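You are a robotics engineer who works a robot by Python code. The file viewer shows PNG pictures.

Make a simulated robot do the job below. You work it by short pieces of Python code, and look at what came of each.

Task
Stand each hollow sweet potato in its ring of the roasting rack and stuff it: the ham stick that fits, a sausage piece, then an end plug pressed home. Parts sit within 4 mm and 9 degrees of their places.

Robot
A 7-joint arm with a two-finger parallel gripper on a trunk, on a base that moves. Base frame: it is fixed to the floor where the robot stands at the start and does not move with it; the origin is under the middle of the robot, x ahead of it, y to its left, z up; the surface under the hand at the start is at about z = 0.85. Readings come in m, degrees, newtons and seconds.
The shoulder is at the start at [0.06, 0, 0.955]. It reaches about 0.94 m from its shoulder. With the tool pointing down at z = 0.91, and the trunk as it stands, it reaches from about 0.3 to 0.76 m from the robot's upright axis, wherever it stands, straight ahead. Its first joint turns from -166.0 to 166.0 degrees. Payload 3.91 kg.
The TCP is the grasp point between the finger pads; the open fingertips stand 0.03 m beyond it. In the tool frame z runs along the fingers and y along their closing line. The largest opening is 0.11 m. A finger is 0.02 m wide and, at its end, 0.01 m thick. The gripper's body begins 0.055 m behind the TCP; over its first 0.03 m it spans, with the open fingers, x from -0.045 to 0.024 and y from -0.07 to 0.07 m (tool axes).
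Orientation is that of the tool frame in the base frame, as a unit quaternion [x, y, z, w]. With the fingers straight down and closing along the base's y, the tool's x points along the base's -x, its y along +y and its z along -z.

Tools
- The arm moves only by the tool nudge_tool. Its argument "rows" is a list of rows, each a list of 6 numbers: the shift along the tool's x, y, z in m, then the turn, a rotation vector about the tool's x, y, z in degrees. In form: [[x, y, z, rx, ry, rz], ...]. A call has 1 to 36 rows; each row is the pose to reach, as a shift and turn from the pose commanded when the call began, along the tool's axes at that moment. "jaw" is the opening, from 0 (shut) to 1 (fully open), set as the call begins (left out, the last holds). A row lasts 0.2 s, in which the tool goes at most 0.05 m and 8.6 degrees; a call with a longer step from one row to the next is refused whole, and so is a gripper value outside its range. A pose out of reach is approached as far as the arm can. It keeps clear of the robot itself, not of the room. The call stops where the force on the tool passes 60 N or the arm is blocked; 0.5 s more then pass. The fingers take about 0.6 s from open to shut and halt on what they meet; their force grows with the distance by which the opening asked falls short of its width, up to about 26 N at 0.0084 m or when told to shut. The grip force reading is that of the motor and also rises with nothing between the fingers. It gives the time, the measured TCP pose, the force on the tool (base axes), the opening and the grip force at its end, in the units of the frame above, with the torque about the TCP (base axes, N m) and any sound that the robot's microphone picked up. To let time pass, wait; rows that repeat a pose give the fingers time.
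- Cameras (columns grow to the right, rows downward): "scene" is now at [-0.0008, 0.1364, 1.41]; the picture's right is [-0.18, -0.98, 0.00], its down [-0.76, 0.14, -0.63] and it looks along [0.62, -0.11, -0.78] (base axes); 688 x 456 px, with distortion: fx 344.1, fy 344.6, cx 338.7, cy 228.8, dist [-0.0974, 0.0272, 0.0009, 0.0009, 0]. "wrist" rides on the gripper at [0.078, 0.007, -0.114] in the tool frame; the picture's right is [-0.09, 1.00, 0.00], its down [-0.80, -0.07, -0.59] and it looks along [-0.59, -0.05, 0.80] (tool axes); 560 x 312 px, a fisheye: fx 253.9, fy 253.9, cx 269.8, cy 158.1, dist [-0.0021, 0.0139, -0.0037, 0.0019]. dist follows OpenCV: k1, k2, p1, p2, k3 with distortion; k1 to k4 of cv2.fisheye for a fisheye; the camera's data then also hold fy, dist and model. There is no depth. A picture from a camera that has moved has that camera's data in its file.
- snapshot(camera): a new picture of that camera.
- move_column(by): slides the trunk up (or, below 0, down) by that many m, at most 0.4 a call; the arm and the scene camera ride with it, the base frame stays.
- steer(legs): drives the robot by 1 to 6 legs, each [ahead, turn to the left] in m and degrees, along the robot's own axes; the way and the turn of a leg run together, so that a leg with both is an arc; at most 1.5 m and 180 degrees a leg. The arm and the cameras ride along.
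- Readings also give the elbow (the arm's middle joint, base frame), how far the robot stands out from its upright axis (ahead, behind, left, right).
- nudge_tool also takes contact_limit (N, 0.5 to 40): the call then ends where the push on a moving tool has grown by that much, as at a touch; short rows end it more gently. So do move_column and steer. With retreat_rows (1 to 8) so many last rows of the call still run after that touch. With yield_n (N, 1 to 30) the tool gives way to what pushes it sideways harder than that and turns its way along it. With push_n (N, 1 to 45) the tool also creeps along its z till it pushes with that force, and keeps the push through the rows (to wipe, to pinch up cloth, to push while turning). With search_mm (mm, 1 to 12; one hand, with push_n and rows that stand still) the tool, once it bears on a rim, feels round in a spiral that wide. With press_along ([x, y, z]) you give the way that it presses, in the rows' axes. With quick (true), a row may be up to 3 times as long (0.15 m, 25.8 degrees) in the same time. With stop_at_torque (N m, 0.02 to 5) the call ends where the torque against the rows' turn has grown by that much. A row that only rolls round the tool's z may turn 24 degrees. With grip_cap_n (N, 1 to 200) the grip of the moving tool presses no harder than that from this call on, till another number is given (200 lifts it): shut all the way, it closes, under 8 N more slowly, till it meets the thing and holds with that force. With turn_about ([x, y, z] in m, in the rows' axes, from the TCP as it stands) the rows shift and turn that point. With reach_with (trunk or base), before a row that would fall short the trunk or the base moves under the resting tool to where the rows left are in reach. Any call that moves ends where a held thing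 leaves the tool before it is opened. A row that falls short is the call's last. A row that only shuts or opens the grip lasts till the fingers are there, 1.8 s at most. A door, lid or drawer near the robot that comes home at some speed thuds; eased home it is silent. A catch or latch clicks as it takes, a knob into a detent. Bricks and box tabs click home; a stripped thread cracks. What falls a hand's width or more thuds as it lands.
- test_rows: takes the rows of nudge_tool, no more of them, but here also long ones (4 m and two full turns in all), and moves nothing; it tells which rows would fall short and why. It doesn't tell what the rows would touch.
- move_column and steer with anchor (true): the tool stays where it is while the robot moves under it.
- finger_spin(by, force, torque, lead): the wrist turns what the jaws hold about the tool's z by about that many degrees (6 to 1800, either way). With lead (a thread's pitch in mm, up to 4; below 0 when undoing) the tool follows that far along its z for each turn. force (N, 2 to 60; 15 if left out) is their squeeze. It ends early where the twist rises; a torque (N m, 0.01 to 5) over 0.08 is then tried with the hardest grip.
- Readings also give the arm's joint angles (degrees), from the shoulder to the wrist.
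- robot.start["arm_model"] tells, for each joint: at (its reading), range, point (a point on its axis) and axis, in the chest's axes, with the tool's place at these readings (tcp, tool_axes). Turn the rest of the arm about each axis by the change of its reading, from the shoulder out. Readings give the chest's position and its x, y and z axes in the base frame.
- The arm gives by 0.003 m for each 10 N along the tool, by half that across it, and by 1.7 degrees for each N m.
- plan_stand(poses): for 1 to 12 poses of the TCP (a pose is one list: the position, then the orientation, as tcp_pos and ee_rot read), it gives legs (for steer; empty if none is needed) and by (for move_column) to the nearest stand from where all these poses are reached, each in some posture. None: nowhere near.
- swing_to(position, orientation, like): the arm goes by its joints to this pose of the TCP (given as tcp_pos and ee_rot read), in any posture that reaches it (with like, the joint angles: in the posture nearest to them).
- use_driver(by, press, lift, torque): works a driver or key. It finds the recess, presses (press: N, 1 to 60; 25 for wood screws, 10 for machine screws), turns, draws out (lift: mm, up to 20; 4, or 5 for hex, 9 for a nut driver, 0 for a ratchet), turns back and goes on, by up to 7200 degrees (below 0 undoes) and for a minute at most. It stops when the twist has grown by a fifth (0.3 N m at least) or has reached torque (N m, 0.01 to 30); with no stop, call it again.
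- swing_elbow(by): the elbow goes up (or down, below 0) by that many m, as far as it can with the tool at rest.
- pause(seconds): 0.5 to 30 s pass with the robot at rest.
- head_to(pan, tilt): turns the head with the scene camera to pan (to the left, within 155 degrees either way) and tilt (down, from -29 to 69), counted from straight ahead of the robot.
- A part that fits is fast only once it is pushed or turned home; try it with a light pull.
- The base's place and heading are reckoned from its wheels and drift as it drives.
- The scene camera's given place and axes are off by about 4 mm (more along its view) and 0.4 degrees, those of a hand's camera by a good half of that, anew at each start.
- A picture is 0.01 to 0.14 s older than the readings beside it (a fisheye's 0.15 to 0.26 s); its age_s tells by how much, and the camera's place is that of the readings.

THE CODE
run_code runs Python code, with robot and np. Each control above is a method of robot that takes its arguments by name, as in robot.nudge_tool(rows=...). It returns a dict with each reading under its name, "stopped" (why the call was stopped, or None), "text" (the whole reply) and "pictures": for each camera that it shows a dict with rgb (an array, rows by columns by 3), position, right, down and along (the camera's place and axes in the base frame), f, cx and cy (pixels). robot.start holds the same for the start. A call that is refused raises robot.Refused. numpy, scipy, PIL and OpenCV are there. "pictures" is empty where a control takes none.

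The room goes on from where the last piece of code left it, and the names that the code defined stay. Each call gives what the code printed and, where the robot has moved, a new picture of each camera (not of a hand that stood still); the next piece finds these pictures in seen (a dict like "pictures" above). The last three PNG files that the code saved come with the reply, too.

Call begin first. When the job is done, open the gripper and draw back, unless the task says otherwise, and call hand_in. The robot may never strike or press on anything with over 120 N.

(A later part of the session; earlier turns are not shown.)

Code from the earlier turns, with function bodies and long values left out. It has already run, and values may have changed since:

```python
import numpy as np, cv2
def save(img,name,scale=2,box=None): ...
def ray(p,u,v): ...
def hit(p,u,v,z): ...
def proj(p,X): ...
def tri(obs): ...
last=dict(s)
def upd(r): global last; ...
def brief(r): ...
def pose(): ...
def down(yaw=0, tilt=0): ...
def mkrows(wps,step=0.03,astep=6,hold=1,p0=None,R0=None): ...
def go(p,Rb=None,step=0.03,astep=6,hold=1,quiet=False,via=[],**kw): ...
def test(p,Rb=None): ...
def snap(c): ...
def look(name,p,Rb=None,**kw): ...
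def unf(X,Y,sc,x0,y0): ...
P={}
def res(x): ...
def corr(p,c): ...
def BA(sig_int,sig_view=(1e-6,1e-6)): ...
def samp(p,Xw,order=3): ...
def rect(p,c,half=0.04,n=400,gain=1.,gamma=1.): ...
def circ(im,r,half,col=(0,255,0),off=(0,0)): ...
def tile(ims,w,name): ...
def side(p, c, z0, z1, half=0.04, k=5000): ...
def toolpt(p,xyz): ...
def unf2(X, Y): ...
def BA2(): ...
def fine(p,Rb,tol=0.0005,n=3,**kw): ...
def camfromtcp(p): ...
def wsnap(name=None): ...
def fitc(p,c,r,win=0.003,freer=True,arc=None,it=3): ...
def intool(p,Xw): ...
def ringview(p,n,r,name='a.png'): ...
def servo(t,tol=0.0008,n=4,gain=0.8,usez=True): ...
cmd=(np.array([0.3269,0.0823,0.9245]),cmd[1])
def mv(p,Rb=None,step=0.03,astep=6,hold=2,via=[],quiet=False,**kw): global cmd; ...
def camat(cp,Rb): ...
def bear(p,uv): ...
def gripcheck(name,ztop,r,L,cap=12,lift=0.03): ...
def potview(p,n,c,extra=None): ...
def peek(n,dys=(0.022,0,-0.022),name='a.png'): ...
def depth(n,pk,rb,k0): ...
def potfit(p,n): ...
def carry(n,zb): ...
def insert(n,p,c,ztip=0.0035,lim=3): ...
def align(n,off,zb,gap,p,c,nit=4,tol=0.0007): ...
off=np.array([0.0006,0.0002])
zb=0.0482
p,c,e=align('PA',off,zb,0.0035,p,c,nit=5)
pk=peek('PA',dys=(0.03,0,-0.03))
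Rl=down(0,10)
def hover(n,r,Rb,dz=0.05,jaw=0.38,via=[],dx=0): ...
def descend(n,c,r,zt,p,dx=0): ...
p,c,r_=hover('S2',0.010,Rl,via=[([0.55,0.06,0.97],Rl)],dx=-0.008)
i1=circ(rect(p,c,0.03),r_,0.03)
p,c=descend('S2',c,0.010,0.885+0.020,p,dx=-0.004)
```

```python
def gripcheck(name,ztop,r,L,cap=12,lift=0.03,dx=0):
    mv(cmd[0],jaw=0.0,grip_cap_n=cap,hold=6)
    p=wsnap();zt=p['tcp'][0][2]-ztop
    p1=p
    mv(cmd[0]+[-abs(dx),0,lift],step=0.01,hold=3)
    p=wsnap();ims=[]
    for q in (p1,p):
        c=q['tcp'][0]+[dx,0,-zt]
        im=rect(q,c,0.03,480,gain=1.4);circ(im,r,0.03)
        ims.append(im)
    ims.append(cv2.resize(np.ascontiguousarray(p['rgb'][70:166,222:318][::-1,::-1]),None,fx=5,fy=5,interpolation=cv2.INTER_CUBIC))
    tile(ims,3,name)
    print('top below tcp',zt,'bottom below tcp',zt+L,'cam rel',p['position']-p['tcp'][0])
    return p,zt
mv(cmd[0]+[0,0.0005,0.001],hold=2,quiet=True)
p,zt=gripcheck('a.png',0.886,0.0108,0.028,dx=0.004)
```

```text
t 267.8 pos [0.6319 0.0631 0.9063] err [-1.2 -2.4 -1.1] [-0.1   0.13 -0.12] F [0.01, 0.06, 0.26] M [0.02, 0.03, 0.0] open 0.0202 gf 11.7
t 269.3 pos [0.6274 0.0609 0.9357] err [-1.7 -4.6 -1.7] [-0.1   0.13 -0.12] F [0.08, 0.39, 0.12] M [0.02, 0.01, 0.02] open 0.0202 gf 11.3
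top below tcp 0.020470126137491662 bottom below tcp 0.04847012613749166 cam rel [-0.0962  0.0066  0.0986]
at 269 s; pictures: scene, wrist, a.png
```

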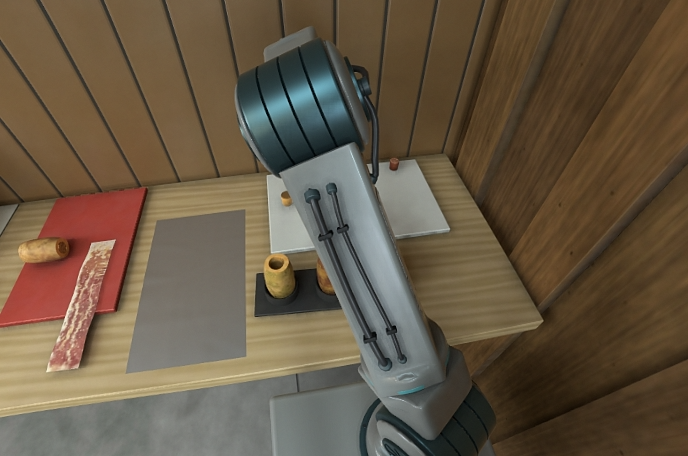

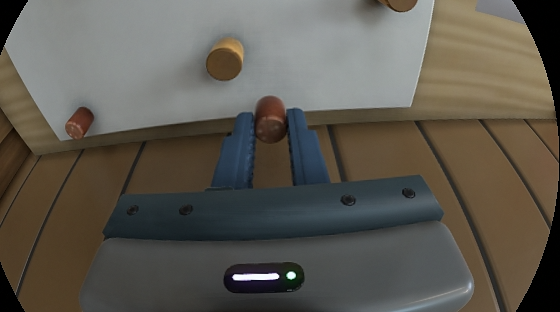

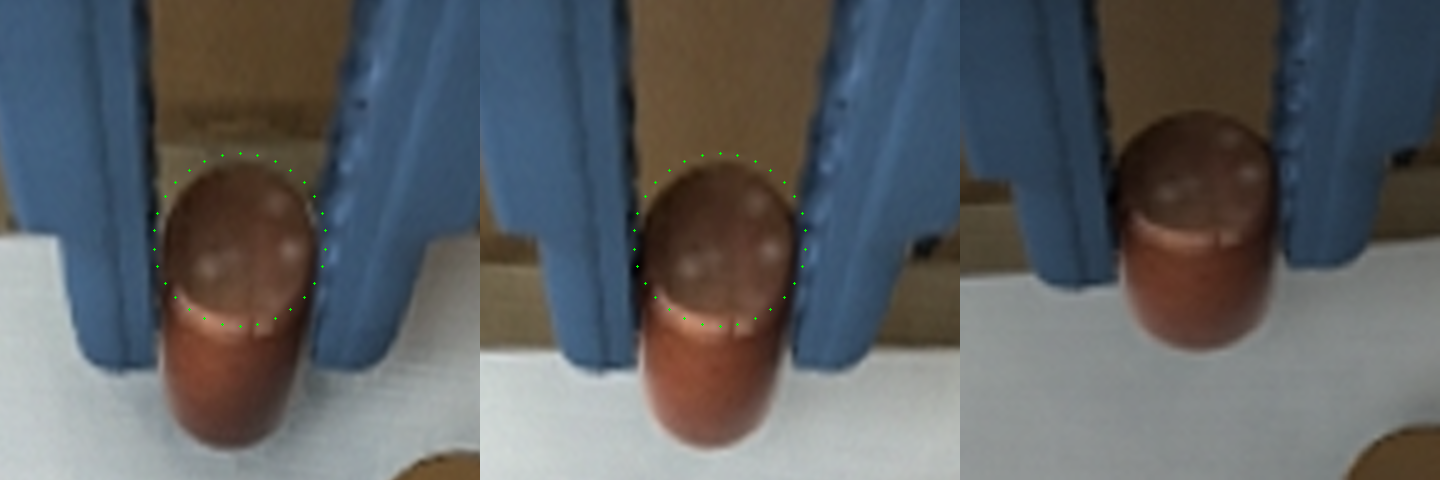

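```python
def carry(n,zb,rel):
    bias=np.array([0.002,0.002,0])-np.r_[rel,0]
    zs=0.9595+zb+0.02
    c0=cmd[0]
    mv(np.r_[P[n][:2],zs]+bias,via=[([c0[0]-0.03,c0[1],zs],None)],hold=1,quiet=True)
    mv(np.r_[P[n][:2],P[n][2]+zb+0.014]+bias,step=0.012,hold=3)
    p=wsnap();c,q=potfit(p,n);print(c,q,(c-p['tcp'][0])*1000)
    return p,c
def align(n,rel,zb,gap,p,c,nit=5,tol=0.0007):
    for i in range(nit):
        e=c-p['tcp'][0]-np.r_[rel,-zb-gap]
        print(' e',(e*1000).round(1),'c',c,'tcp',p['tcp'][0])
        if np.abs(e[:2]).max()<tol and abs(e[2])<0.0018: break
        if i==nit-1: break
        if abs(e[2])<0.0018: e[2]=0
        mv(cmd[0]+e*[0.75,0.75,1],step=0.006,hold=3,quiet=True)
        p=wsnap();c,q=potfit(p,n)
    return p,c,e
rel=np.array([0.0044,0.0002]);zb=0.0485
P['PC']=np.array([0.3315,0.1744,0.948])
p,c=carry('PC',zb,rel)
assert np.linalg.norm(c-P['PC'])<0.004
p,c,e=align('PC',rel,zb,0.0035,p,c);i1=potview(p,'PC',c)
tile([i1],1,'a.png');print(last['joint angles'],last['elbow'])
```

```text
t 273.6 pos [0.3264 0.173  1.0101] err [-2.7 -3.2 -0.4] [-0.1   0.13 -0.12] F [0.16, -0.21, -0.26] M [-0.03, -0.02, 0.02] open 0.0202 gf 11.7
[0.3323 0.1743 0.948 ] 0.1142509353909664 [  5.5199   0.7339 -62.6058]
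 e [  1.1   0.5 -10.6] c [0.3323 0.1743 0.948 ] tcp [0.3268 0.1736 1.0106]
 e [-0.8  0.4  0.7] c [0.3318 0.1743 0.948 ] tcp [0.3282 0.1737 0.9993]
 e [-0.4  0.3  0.7] c [0.3322 0.1741 0.948 ] tcp [0.3282 0.1736 0.9993]
[-73.0, -13.2, -31.1, 129.2, -16.3, 55.9, 50.7] [0.0629, -0.0573, 1.3307]
at 276 s; pictures: scene, wrist, a.png
```

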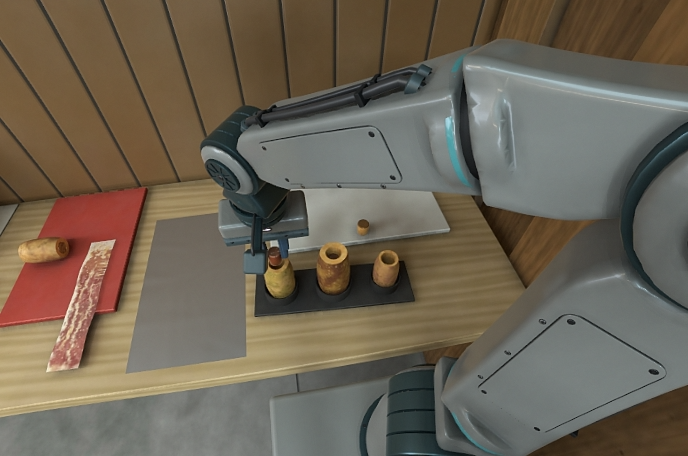

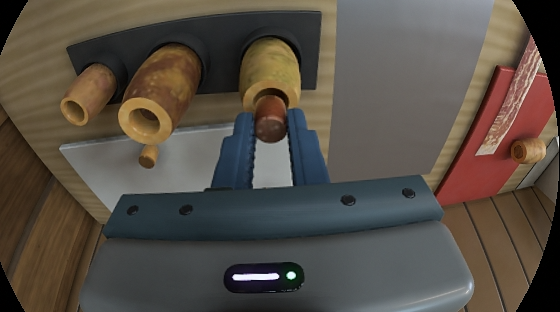

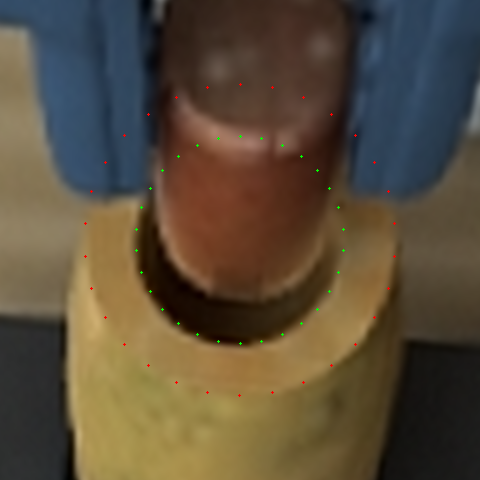

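```python
p,c=insert('PC',p,c,ztip=0.004)
tile([potview(p,'PC',c)],1,'a.png')
```

```text
t 278.8 pos [0.3286 0.1759 0.9815] err [-0.8 -1.  -1.1] [-0.1   0.13 -0.12] F [0.15, 0.12, -0.02] M [0.0, -0.05, 0.0] open 0.0202 gf 11.9
   fits differ [-0.2 -0.8  0. ] 0.14 0.18
[0.3312 0.1749 0.948 ] [ 2.736  -0.7762 32.6535]
at 279 s; pictures: scene, wrist, a.png
```

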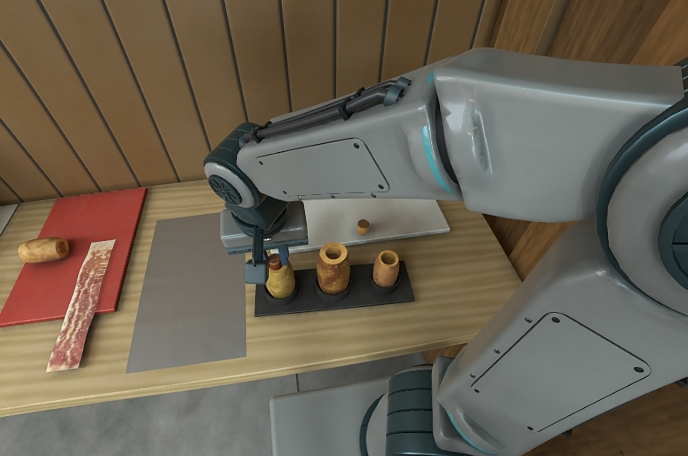

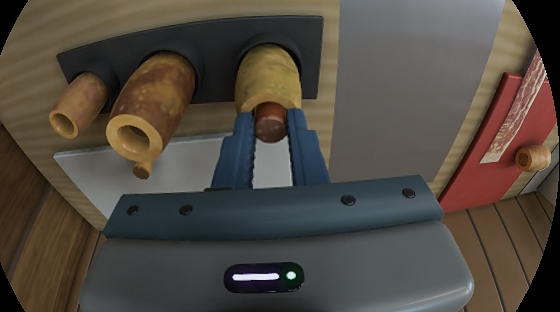

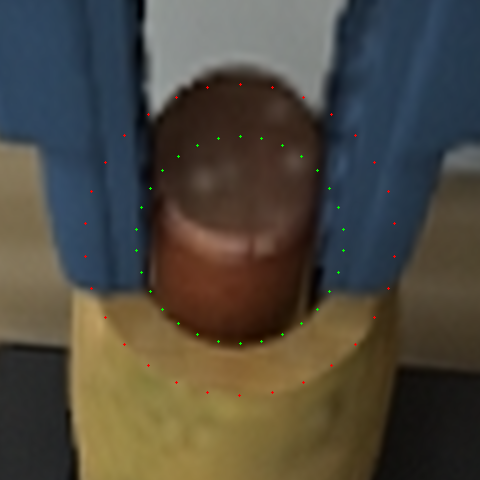

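```python
mv(cmd[0]+[0,0,-0.008],step=0.0005,contact_limit=2.5,hold=2)
tz=wsnap()['tcp'][0];print('touch tcp',tz,'top',tz[2]-0.0313)
mv(cmd[0]+[0,0,0.001],hold=2,quiet=True)
mv(cmd[0],jaw=0.31,hold=5)
mv(cmd[0]+[0,0,0.035],step=0.01,hold=2)
pk=peek('PC',dys=(0.03,0,-0.03));depth('PC',pk,0.0095,0.11)
```

```text
t 280.5 pos [0.3282 0.1755 0.9794] err [-1.2 -1.4  4.8] [-0.22  0.13 -0.13] F [0.1, -0.6, -0.3] M [0.01, -0.03, 0.02] open 0.0202 gf 10.8
   >> stopped in row 6: the force on the tool changed by as much as was asked; the commanded pose now lies on the row's line, as far along as the tool got
touch tcp [0.3281 0.1759 0.9791] top 0.9477721642150404
t 282.7 pos [0.3289 0.1763 0.9803] err [-0.5 -0.6 -0.1] [-0.1   0.13 -0.12] F [0.21, -0.06, 0.05] M [0.0, -0.01, -0.03] open 0.0339 gf 0.1
t 284.0 pos [0.328  0.1754 1.0183] err [-1.4 -1.5  2.9] [-0.1   0.13 -0.12] F [-0.08, 0.27, 0.04] M [-0.01, -0.01, -0.01] open 0.0339 gf 0.1
PC depth mm 22.6 [[27.7, 2.9], [-2.0, 0.1], [-31.5, -3.6]]
at 288 s; pictures: scene, wrist, a.png
```

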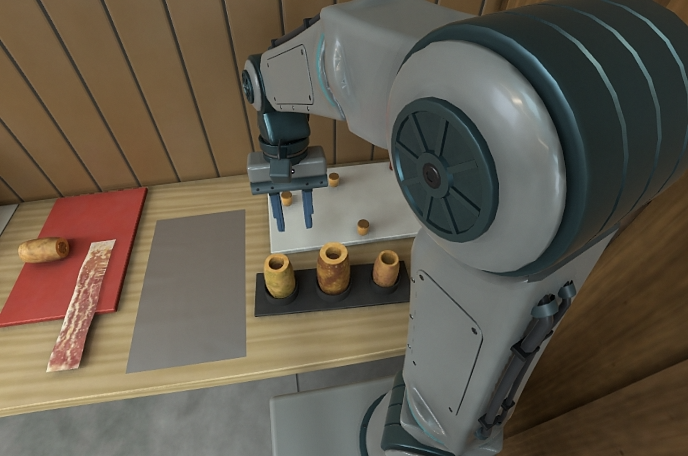

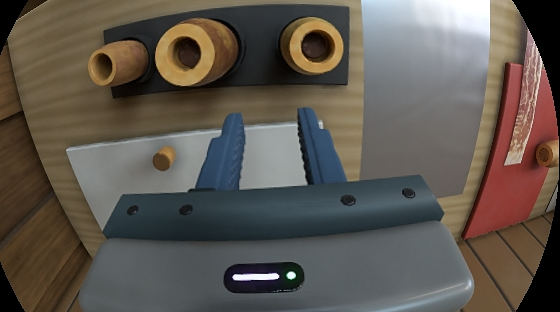

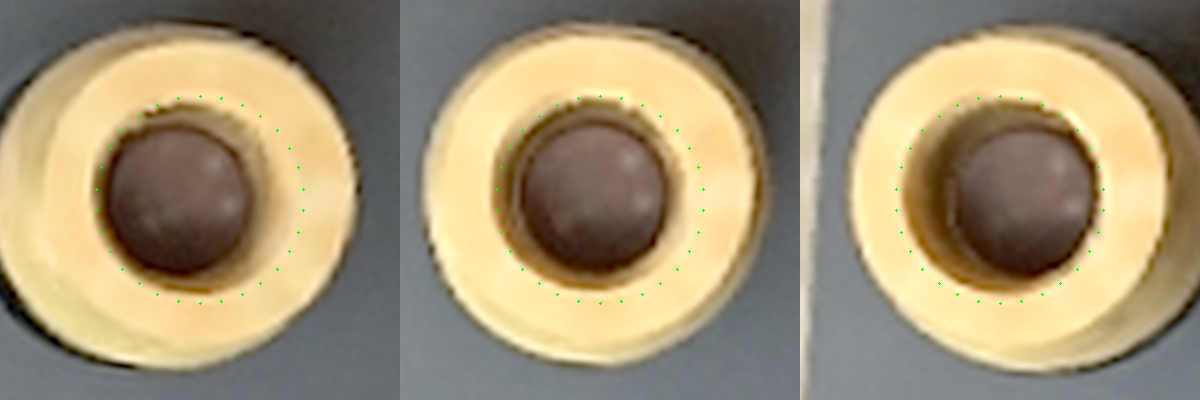

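```python
P['S3'][2]=0.886
p,c,r_=hover('S3',0.010,Rl,via=[([0.45,0.1,1.01],down(0)),([0.57,-0.09,0.97],Rl)],dx=-0.008)
i1=circ(rect(p,c,0.03),r_,0.03)
assert np.linalg.norm(c-P['S3'])<0.004
p,c=descend('S3',c,0.010,0.886+0.020,p,dx=-0.004)
tile([i1,circ(rect(p,c,0.03),0.0108,0.03)],2,'b.png')
p,zt=gripcheck('a.png',0.886,0.0108,0.028,dx=0.004)
```

```text
t 291.1 pos [ 0.6182 -0.1183  0.9323] err [-3.8 -2.3 -4.7] [0.11 0.13 0.01] F [0.59, -0.08, -0.16] M [0.01, -0.01, -0.02] open 0.0424 gf 0.0
S3 fit [ 0.6287 -0.1206  0.886 ] 10.72 0.1 shift [ 0.7 -2.6  0. ] tcp [ 0.6191 -0.1182  0.9324] [0.653, 0.25, 0.258, 0.258]
t 292.9 pos [ 0.6254 -0.1203  0.9086] err [-2.3 -1.9 -2. ] [0.11 0.13 0.01] F [0.16, -0.02, 0.07] M [0.03, -0.03, -0.01] open 0.0424 gf 0.0
 at [ 0.6252 -0.1202  0.9081] part [ 0.6299 -0.1204  0.886 ] 10.7 0.14 e [ 0.7 -0.2 -2.1]
 at [ 0.6246 -0.1218  0.9072] part [ 0.6294 -0.121   0.886 ] 10.79 0.19 e [ 0.8  0.8 -1.2]
 at [ 0.6246 -0.1218  0.9072] part [ 0.6295 -0.121   0.886 ] 10.79 0.18 e [ 0.9  0.8 -1.2]
t 297.5 pos [ 0.6252 -0.1213  0.907 ] err [-3.5 -3.3 -1.4] [0.   0.13 0.  ] F [-0.26, 0.14, 0.11] M [0.01, -0.01, -0.02] open 0.02 gf 11.8
t 299.0 pos [ 0.6233 -0.1205  0.9383] err [-1.4 -2.5 -0.1] [0.11 0.13 0.01] F [-0.09, 0.16, 0.15] M [0.01, 0.0, -0.02] open 0.02 gf 12.4
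top below tcp 0.020946366871845146 bottom below tcp 0.04894636687184514 cam rel [-0.0962  0.0061  0.0987]
at 299 s; pictures: scene, wrist, b.png, a.png
```

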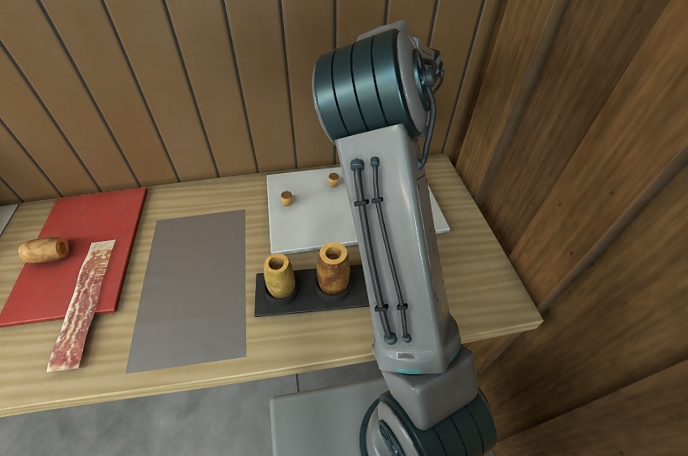

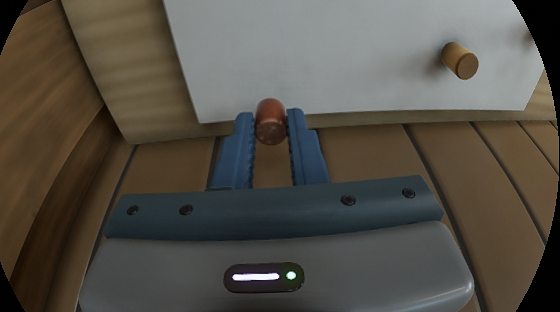

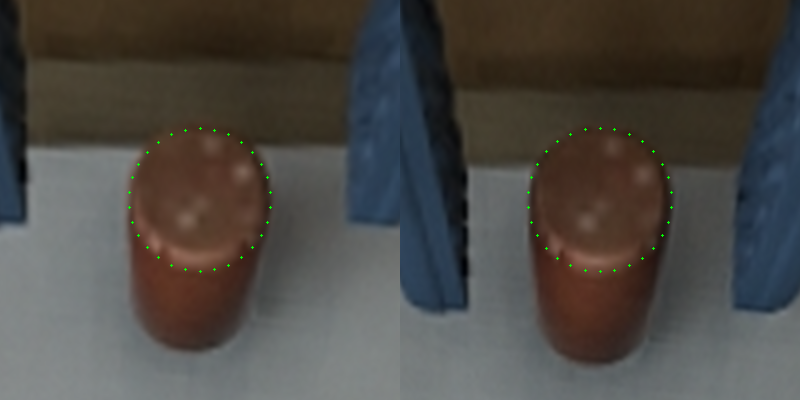

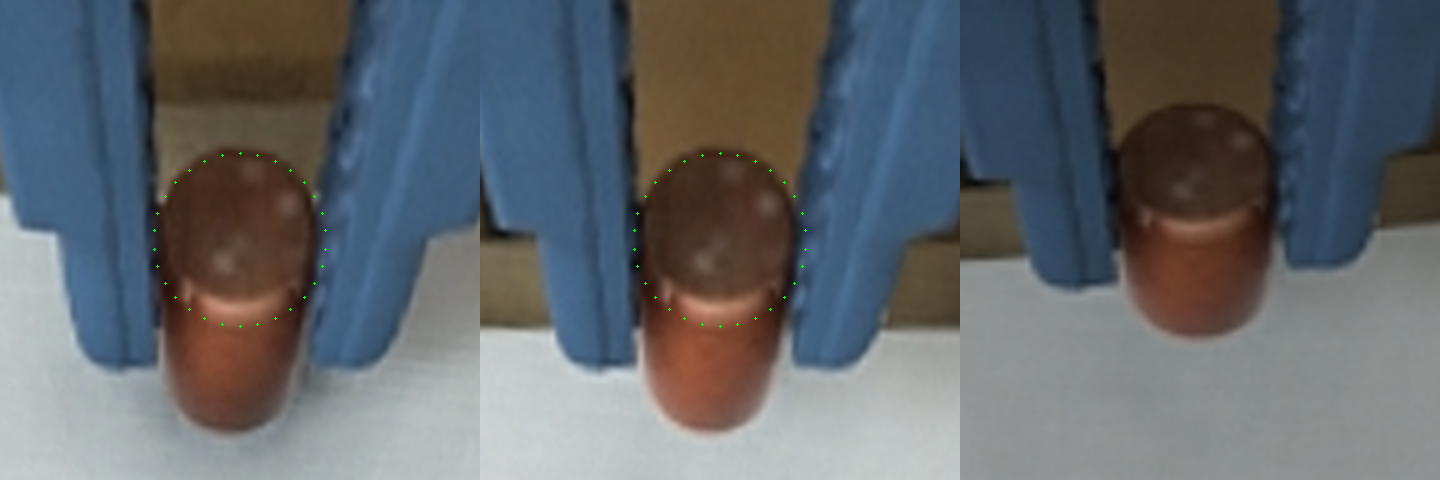

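```python
rel=np.array([0.0058,0.0003]);zb=0.0487
p,c=carry('PB',zb,rel)
print(last['joint angles'],last['elbow'],last['stands out'])
assert np.linalg.norm(c-P['PB'])<0.004
p,c,e=align('PB',rel,zb,0.0035,p,c);i1=potview(p,'PB',c)
if np.abs(e[:2]).max()<0.001:
    p,c=insert('PB',p,c,ztip=0.004)
tile([i1,potview(p,'PB',c)],2,'a.png')
```

```text
t 303.6 pos [ 0.3133 -0.0158  0.995 ] err [-3.3 -3.7 -1.2] [0.11 0.13 0.01] F [0.1, 0.05, -0.14] M [-0.01, 0.0, 0.02] open 0.02 gf 11.9
[ 0.321  -0.0133  0.9335] 0.21255839307167085 [  7.0306   1.8809 -61.7758]
[-39.1, -27.8, -30.5, 139.2, -18.6, 56.7, 19.5] [-0.0414, -0.1089, 1.3045] [0.348, 0.25, 0.258, 0.258]
 e [ 1.2  1.6 -9.6] c [ 0.321  -0.0133  0.9335] tcp [ 0.3139 -0.0152  0.9953]
 e [ 0.2 -0.8 -0.2] c [ 0.3206 -0.0141  0.9335] tcp [ 0.3145 -0.0136  0.9859]
 e [-0.8 -0.5 -1. ] c [ 0.3203 -0.013   0.9335] tcp [ 0.3153 -0.0128  0.9867]
 e [-0.9 -0.5 -1. ] c [ 0.3203 -0.0131  0.9335] tcp [ 0.3153 -0.0128  0.9867]
 e [ 0.7  1.  -1.4] c [ 0.3209 -0.0138  0.9335] tcp [ 0.3144 -0.0151  0.9871]
t 311.0 pos [ 0.3146 -0.0147  0.9672] err [-1.8 -2.4  0.2] [0.11 0.13 0.01] F [-0.13, -0.04, -0.01] M [0.0, 0.04, 0.0] open 0.02 gf 12.1
[ 0.3204 -0.0142  0.9335] [-0.1285  0.6263 34.2804]
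at 311 s; pictures: scene, wrist, a.png
```

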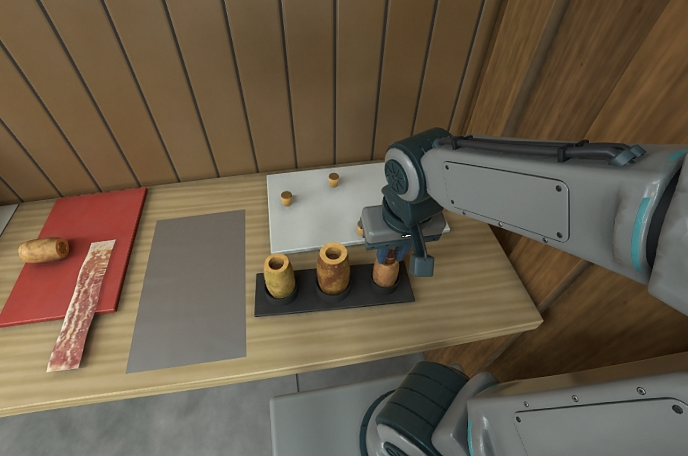

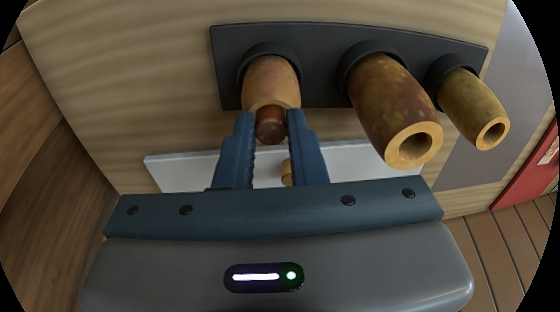

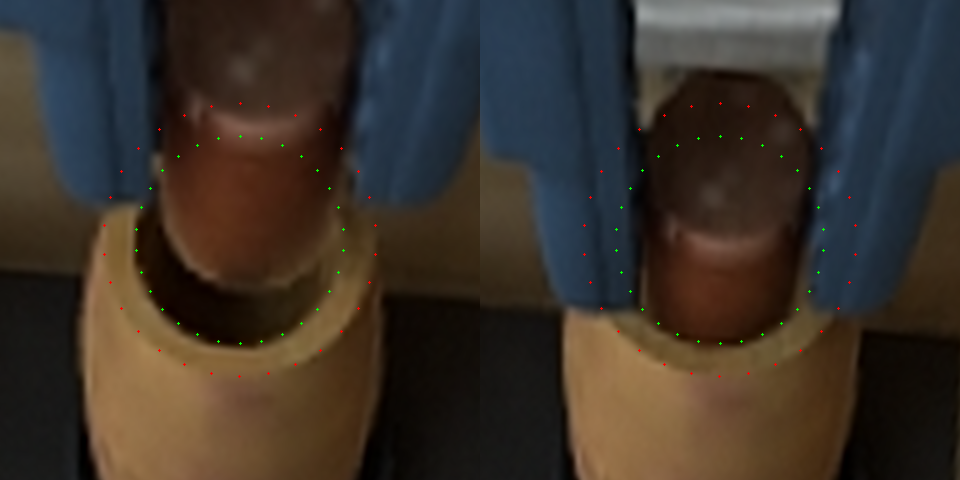

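```python
mv(cmd[0],jaw=0.31,hold=5)
mv(cmd[0]+[0,0,0.05],step=0.01,hold=2)
ims=[];PK={}
for n in ['PB','PA','PC']:
    PK[n]=[]
    for sl in (-0.33,0,0.33):
        h=1.135-P[n][2]
        mv(camat([P[n][0]+0.002,P[n][1]+0.002+sl*h,1.135],down(0,-10)),down(0,-10),hold=3,quiet=True)
        p=wsnap();PK[n].append(p);ims.append(circ(rect(p,P[n],0.025,400,gain=1.3,gamma=0.7),0.013,0.025))
        print(n,((p['position']-P[n])[:2]/(p['position']-P[n])[2]).round(3))
tile(ims,3,'a.png')
```

```text
t 312.6 pos [ 0.3146 -0.0146  0.9672] err [-1.8 -2.3  0.2] [0.11 0.13 0.01] F [0.14, -0.17, 0.1] M [0.0, -0.03, 0.02] open 0.034 gf 0.0
t 314.2 pos [ 0.313  -0.0145  1.0162] err [-3.4 -2.2 -0.8] [0.11 0.13 0.01] F [-0.22, -0.09, 0.48] M [0.04, 0.01, -0.01] open 0.034 gf 0.0
PB [ 0.003 -0.335]
PB [-0.002  0.004]
PB [-0.002  0.338]
PA [-0.011 -0.335]
PA [0.    0.002]
PA [-0.007  0.328]
PC [-0.005 -0.33 ]
PC [0.003 0.001]
PC [0.008 0.339]
at 326 s; pictures: scene, wrist, a.png
```

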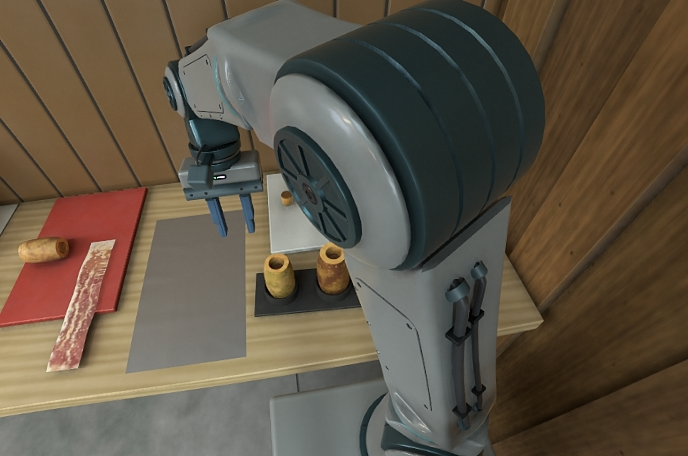

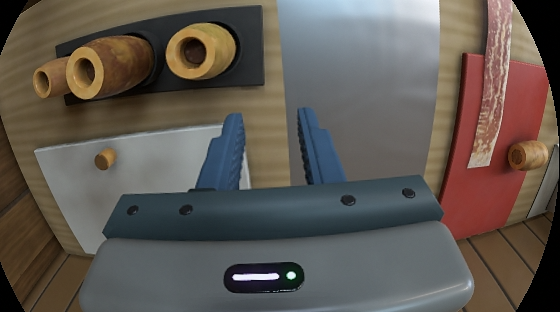

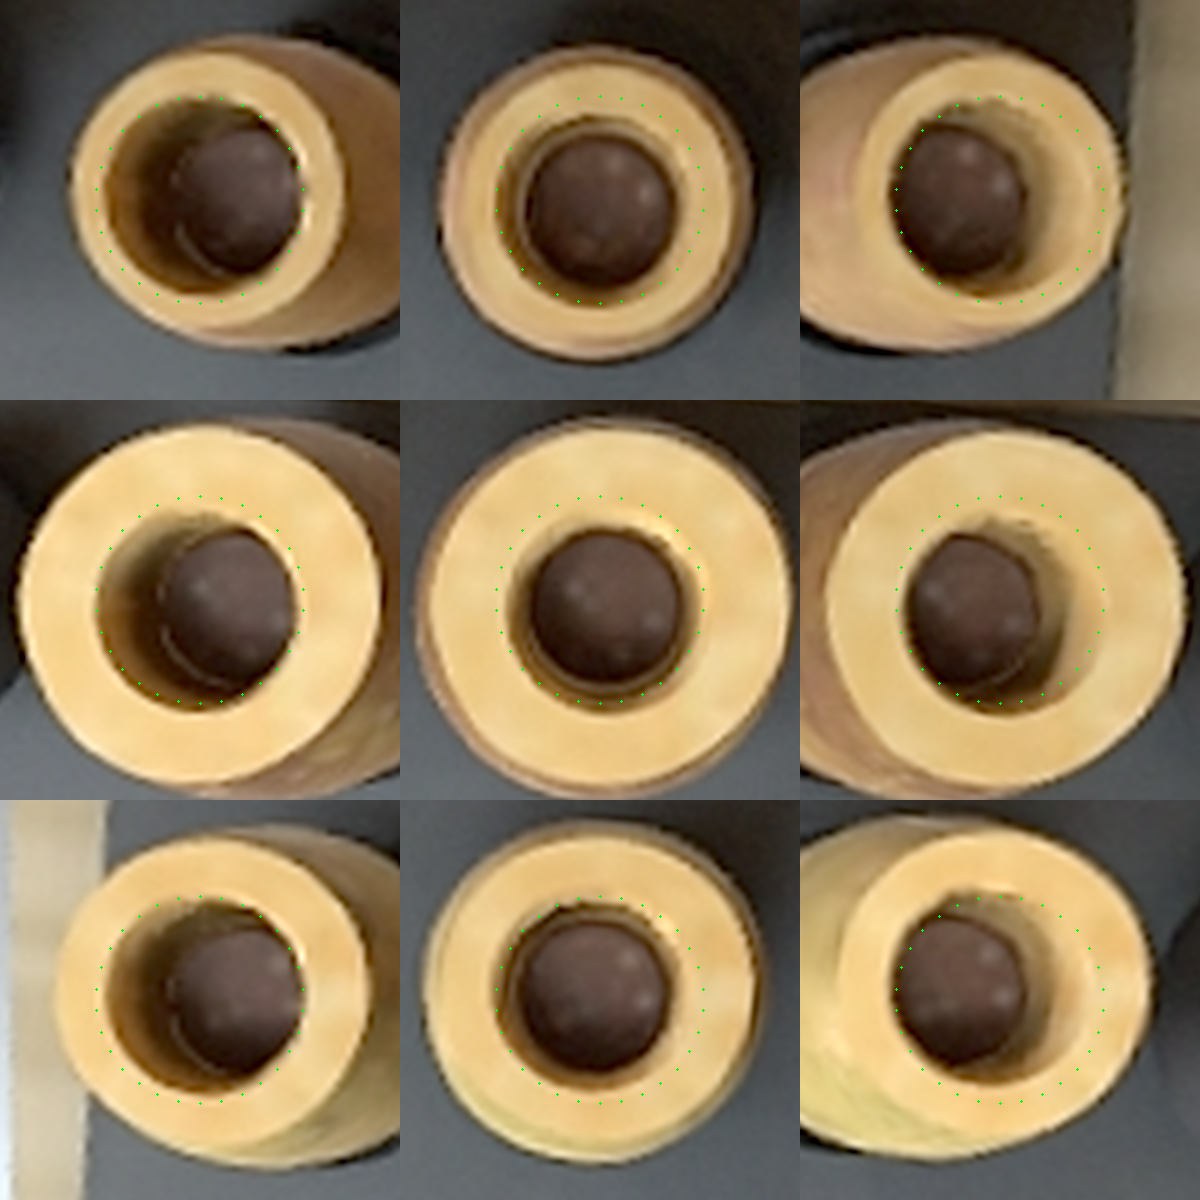

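```python
P['G1'][2]=0.886
p,c,r_=hover('G1',0.0117,down(0),via=[([0.45,0.17,0.99],down(0))],jaw=0.40)
i1=circ(rect(p,c,0.03,480,gain=1.3),r_,0.03)
assert np.linalg.norm(c-P['G1'])<0.004
p,c=descend('G1',c,0.0117,0.886+0.021,p)
tile([i1,circ(rect(p,c,0.03,480,gain=1.3),0.0117,0.03)],2,'b.png')
save(p['rgb'][::-1,::-1],'a.png',6,(230,120,480,260))
```

```text
t 327.6 pos [0.5536 0.1497 0.9333] err [-1.   0.4 -3.7] [ 0.23  0.11 -0.11] F [0.51, 0.01, -0.1] M [0.0, -0.05, 0.01] open 0.044 gf 0.0
G1 fit [0.5533 0.1481 0.886 ] 11.58 0.11 shift [0.7 0.8 0. ] tcp [0.554  0.1494 0.9343] [0.599, 0.25, 0.258, 0.258]
t 329.4 pos [0.551  0.1468 0.9069] err [-2.9 -1.2 -2.8] [ 0.23  0.11 -0.11] F [0.01, 0.02, -0.21] M [-0.01, 0.02, -0.04] open 0.044 gf 0.0
 at [0.5516 0.1466 0.9071] part [0.5527 0.148  0.886 ] 11.4 0.07 e [ 1.   1.4 -0.1]
 at [0.5517 0.1466 0.9072] part [0.5526 0.148  0.886 ] 11.39 0.08 e [ 0.9  1.4 -0.2]
 at [0.5523 0.1482 0.9074] part [0.5523 0.1481 0.886 ] 11.48 0.06 e [-0.  -0.1 -0.4]
at 331 s; pictures: scene, wrist, b.png, a.png
```

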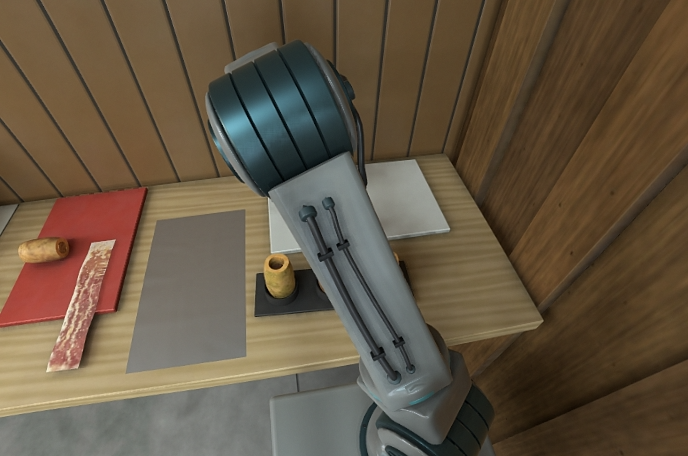

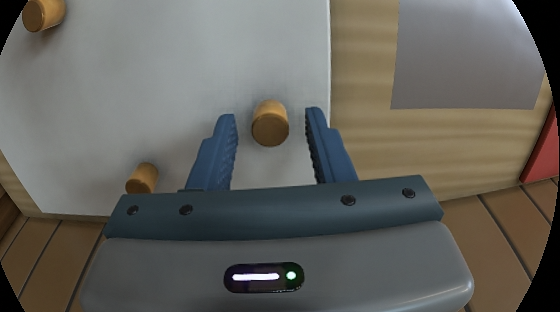

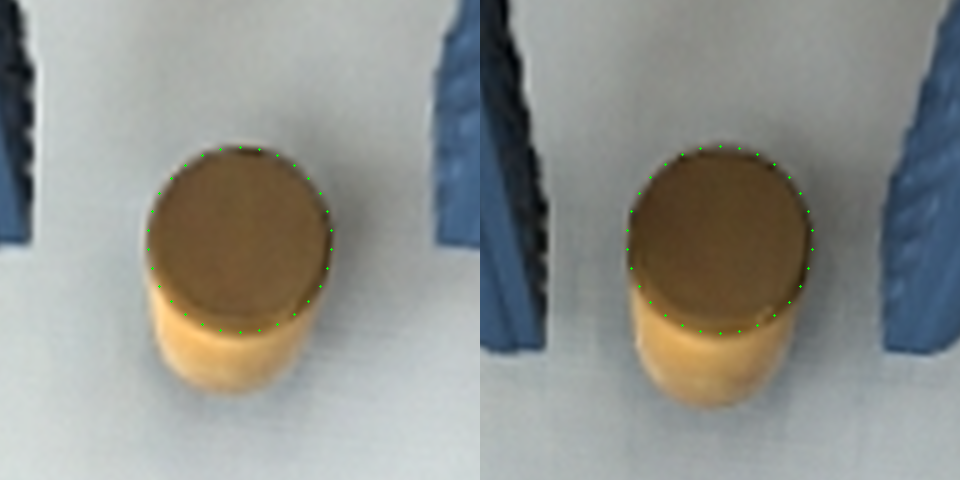

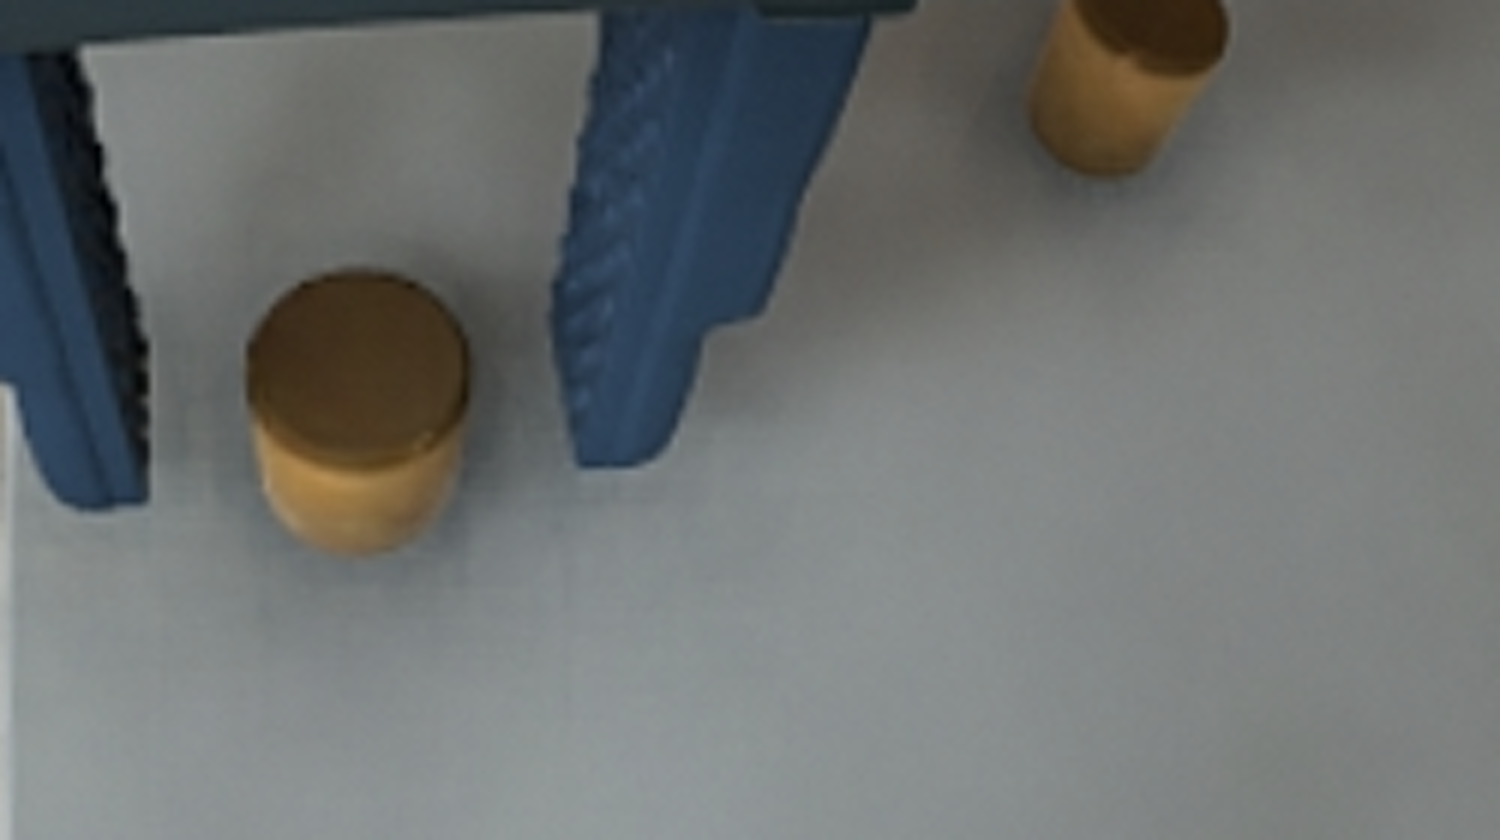

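```python
p,zt=gripcheck('a.png',0.8855,0.0115,0.0285,cap=20)
```

```text
t 333.6 pos [0.5524 0.1487 0.9072] err [-2.9 -1.3 -2.3] [ 0.11  0.11 -0.11] F [-0.07, -0.04, 0.05] M [0.0, 0.01, -0.01] open 0.0221 gf 18.0
t 335.1 pos [0.5544 0.1459 0.937 ] err [-0.9 -4.1 -2.5] [ 0.11  0.11 -0.11] F [-0.1, 0.19, -0.72] M [-0.03, 0.01, 0.0] open 0.0221 gf 17.9
top below tcp 0.021742047156438793 bottom below tcp 0.05024204715643879 cam rel [-0.0775  0.006   0.1139]
at 335 s; pictures: scene, wrist, a.png
```

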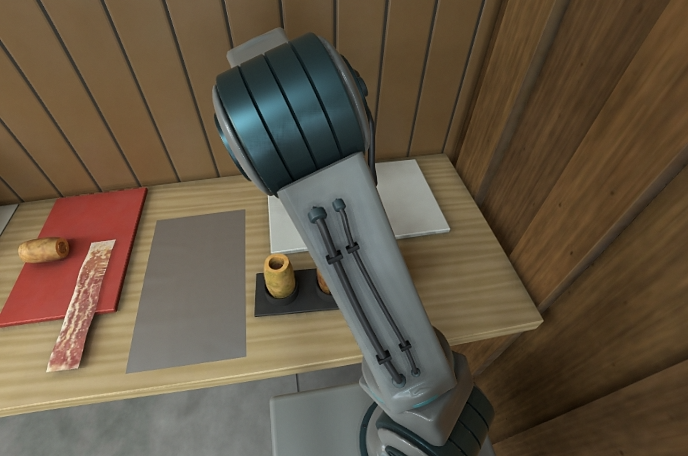

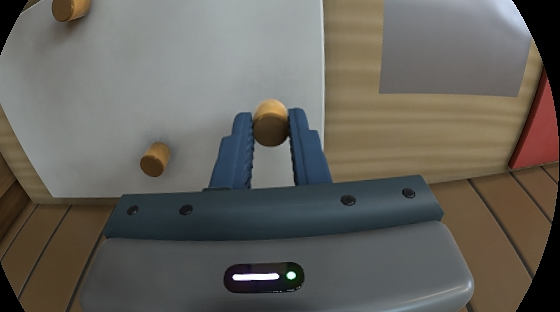

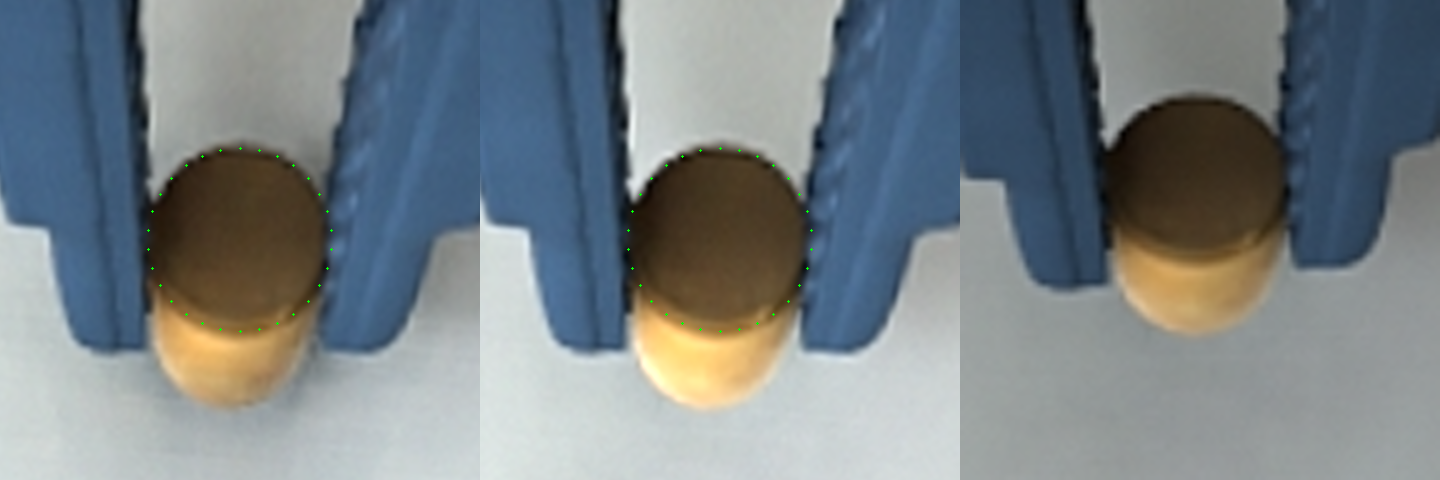

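```python
rel=np.array([0.0006,0.0002]);zb=0.0502
p,c=carry('PC',zb,rel)
assert np.linalg.norm(c-P['PC'])<0.004
p,c,e=align('PC',rel,zb,0.003,p,c,nit=6,tol=0.0006);i1=potview(p,'PC',c)
if np.abs(e[:2]).max()<0.001:
    p,c=insert('PC',p,c,ztip=0.002,lim=4)
    print('depth of plug foot',(c[2]-(p['tcp'][0][2]-zb))*1000)
tile([i1,potview(p,'PC',c)],2,'a.png')
```

```text
t 338.9 pos [0.3306 0.1714 1.012 ] err [-2.3 -4.8 -0.2] [ 0.11  0.11 -0.11] F [0.32, -0.18, -0.43] M [0.04, 0.0, 0.02] open 0.0221 gf 17.8
   fits differ [ 1.1 -0.8  0. ] 0.08 0.13
[0.331  0.1743 0.948 ] 0.12680591981963432 [ -0.6163   2.7222 -63.9091]
 e [ -1.2   2.5 -10.7] c [0.331  0.1743 0.948 ] tcp [0.3316 0.1716 1.0119]
   fits differ [-0.9 -0.6  0. ] 0.19 0.11
 e [ 1.5 -0.4  0.7] c [0.3323 0.1747 0.948 ] tcp [0.3303 0.1748 1.0005]
   fits differ [-0.8 -0.4  0. ] 0.14 0.12
 e [ 0.2 -0.4  0.3] c [0.3325 0.1746 0.948 ] tcp [0.3316 0.1747 1.0009]
t 344.5 pos [0.3327 0.1746 0.9811] err [-0.4 -3.2  0.5] [ 0.11  0.11 -0.11] F [0.03, -0.14, -0.42] M [-0.02, -0.01, 0.01] open 0.0221 gf 17.9
[0.3326 0.1744 0.948 ] [ 0.4192 -0.8716 33.1819]
depth of plug foot 17.01826021690678
at 345 s; pictures: scene, wrist, a.png
```

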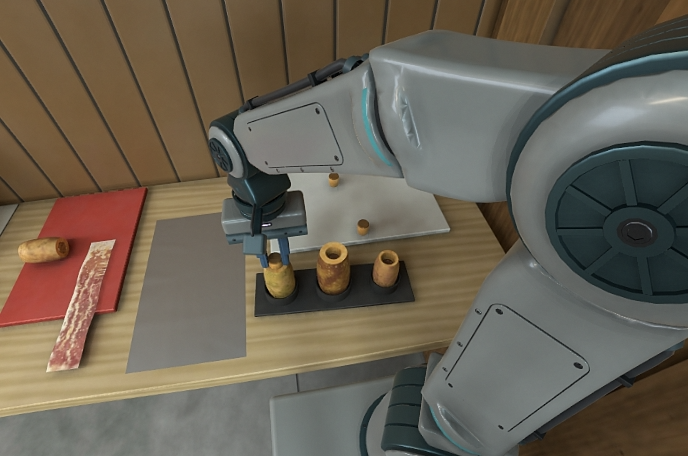

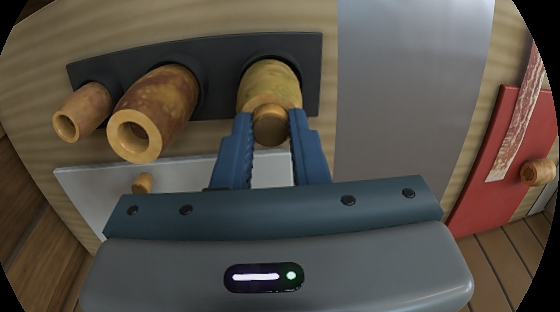

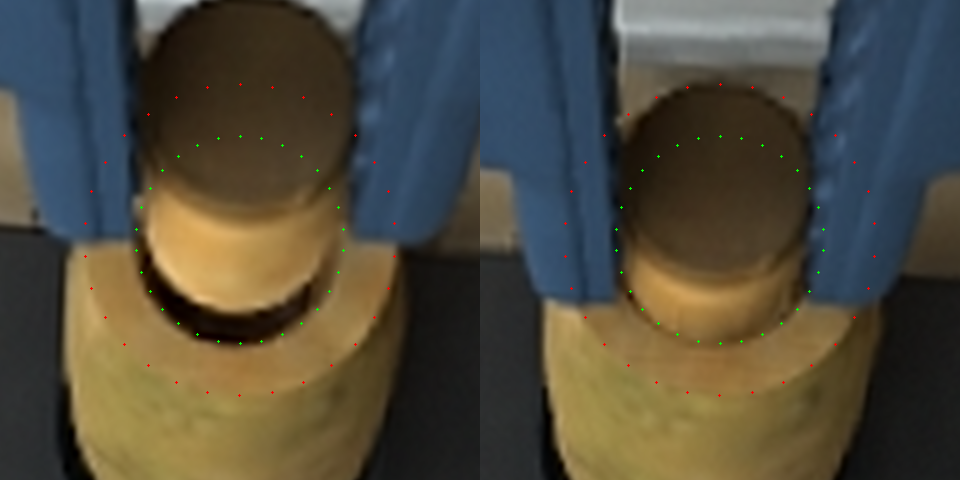

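```python
mv(cmd[0]+[0,0,-0.006],step=0.0005,contact_limit=4,hold=2)
p=wsnap();c,q=potfit(p,'PC');print('tcp',p['tcp'][0],'tips over rim',(p['tcp'][0][2]-0.03-c[2])*1000)
tile([potview(p,'PC',c)],1,'a.png')
```

```text
t 346.6 pos [0.3322 0.1745 0.9796] err [-0.9 -3.3  5. ] [ 0.11  0.11 -0.11] F [0.5, 0.0, 2.4] M [-0.05, -0.01, 0.0] open 0.0221 gf 18.0
   >> heard: snap
   >> stopped in row 8: the force on the tool changed by as much as was asked; the commanded pose now lies on the row's line, as far along as the tool got
tcp [0.3329 0.1742 0.9791] tips over rim 1.1412904321308481
at 347 s; pictures: scene, wrist, a.png
```

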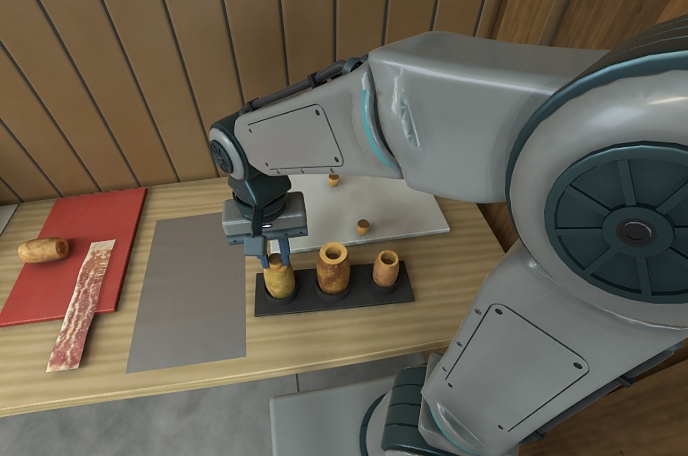

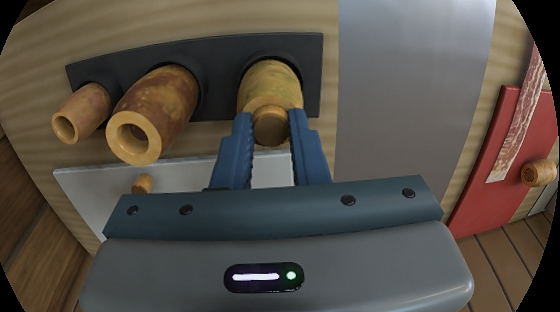

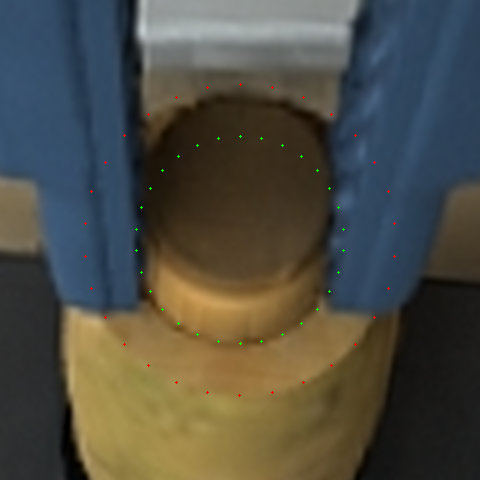

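```python
def mf(t=2):
    r=upd(robot.pause(seconds=t));print('  mean force',r['mean force'],'z',r['tcp_pos'][2]);return r['mean force']
def plugproud(p,n):
    return None
z0=cmd[0].copy()
mv(cmd[0]+[0,0,-0.003],step=0.0005,contact_limit=8,hold=3);mf(1)
pa=wsnap();ca,q=potfit(pa,'PC');print(intool(pa,ca)*1000)
mv(z0+[0,0,0.0028],step=0.0007,hold=3);mf(3)
pb=wsnap()
tile([cv2.resize(np.ascontiguousarray(q['rgb'][30:166,212:328][::-1,::-1]),None,fx=5,fy=5,interpolation=cv2.INTER_CUBIC) for q in (pa,pb)],2,'a.png')
mv(z0,step=0.0007,hold=3,contact_limit=5);mf(1)
```

```text
t 348.8 pos [0.3321 0.1745 0.9796] err [-1.  -3.3  3. ] [ 0.11  0.11 -0.11] F [0.63, -1.28, 7.96] M [-0.04, 0.0, 0.01] open 0.0221 gf 17.8
  mean force [0.85, -0.94, 8.28] z 0.9796
[ 0.5724 -0.3713 31.0907]
t 352.3 pos [0.3327 0.1752 0.9819] err [-0.4 -2.6 -0.5] [ 0.11  0.11 -0.11] F [0.0, -0.2, -1.72] M [0.01, 0.0, 0.0] open 0.0221 gf 17.6
  mean force [-0.08, -0.02, -1.69] z 0.9819
t 357.1 pos [0.3314 0.1749 0.9795] err [-1.7 -2.9 -0.1] [ 0.11  0.11 -0.11] F [0.11, 0.31, -1.68] M [0.0, 0.0, 0.01] open 0.0221 gf 17.6
  mean force [-0.18, 0.22, -1.68] z 0.9794
at 358 s; pictures: scene, wrist, a.png
```

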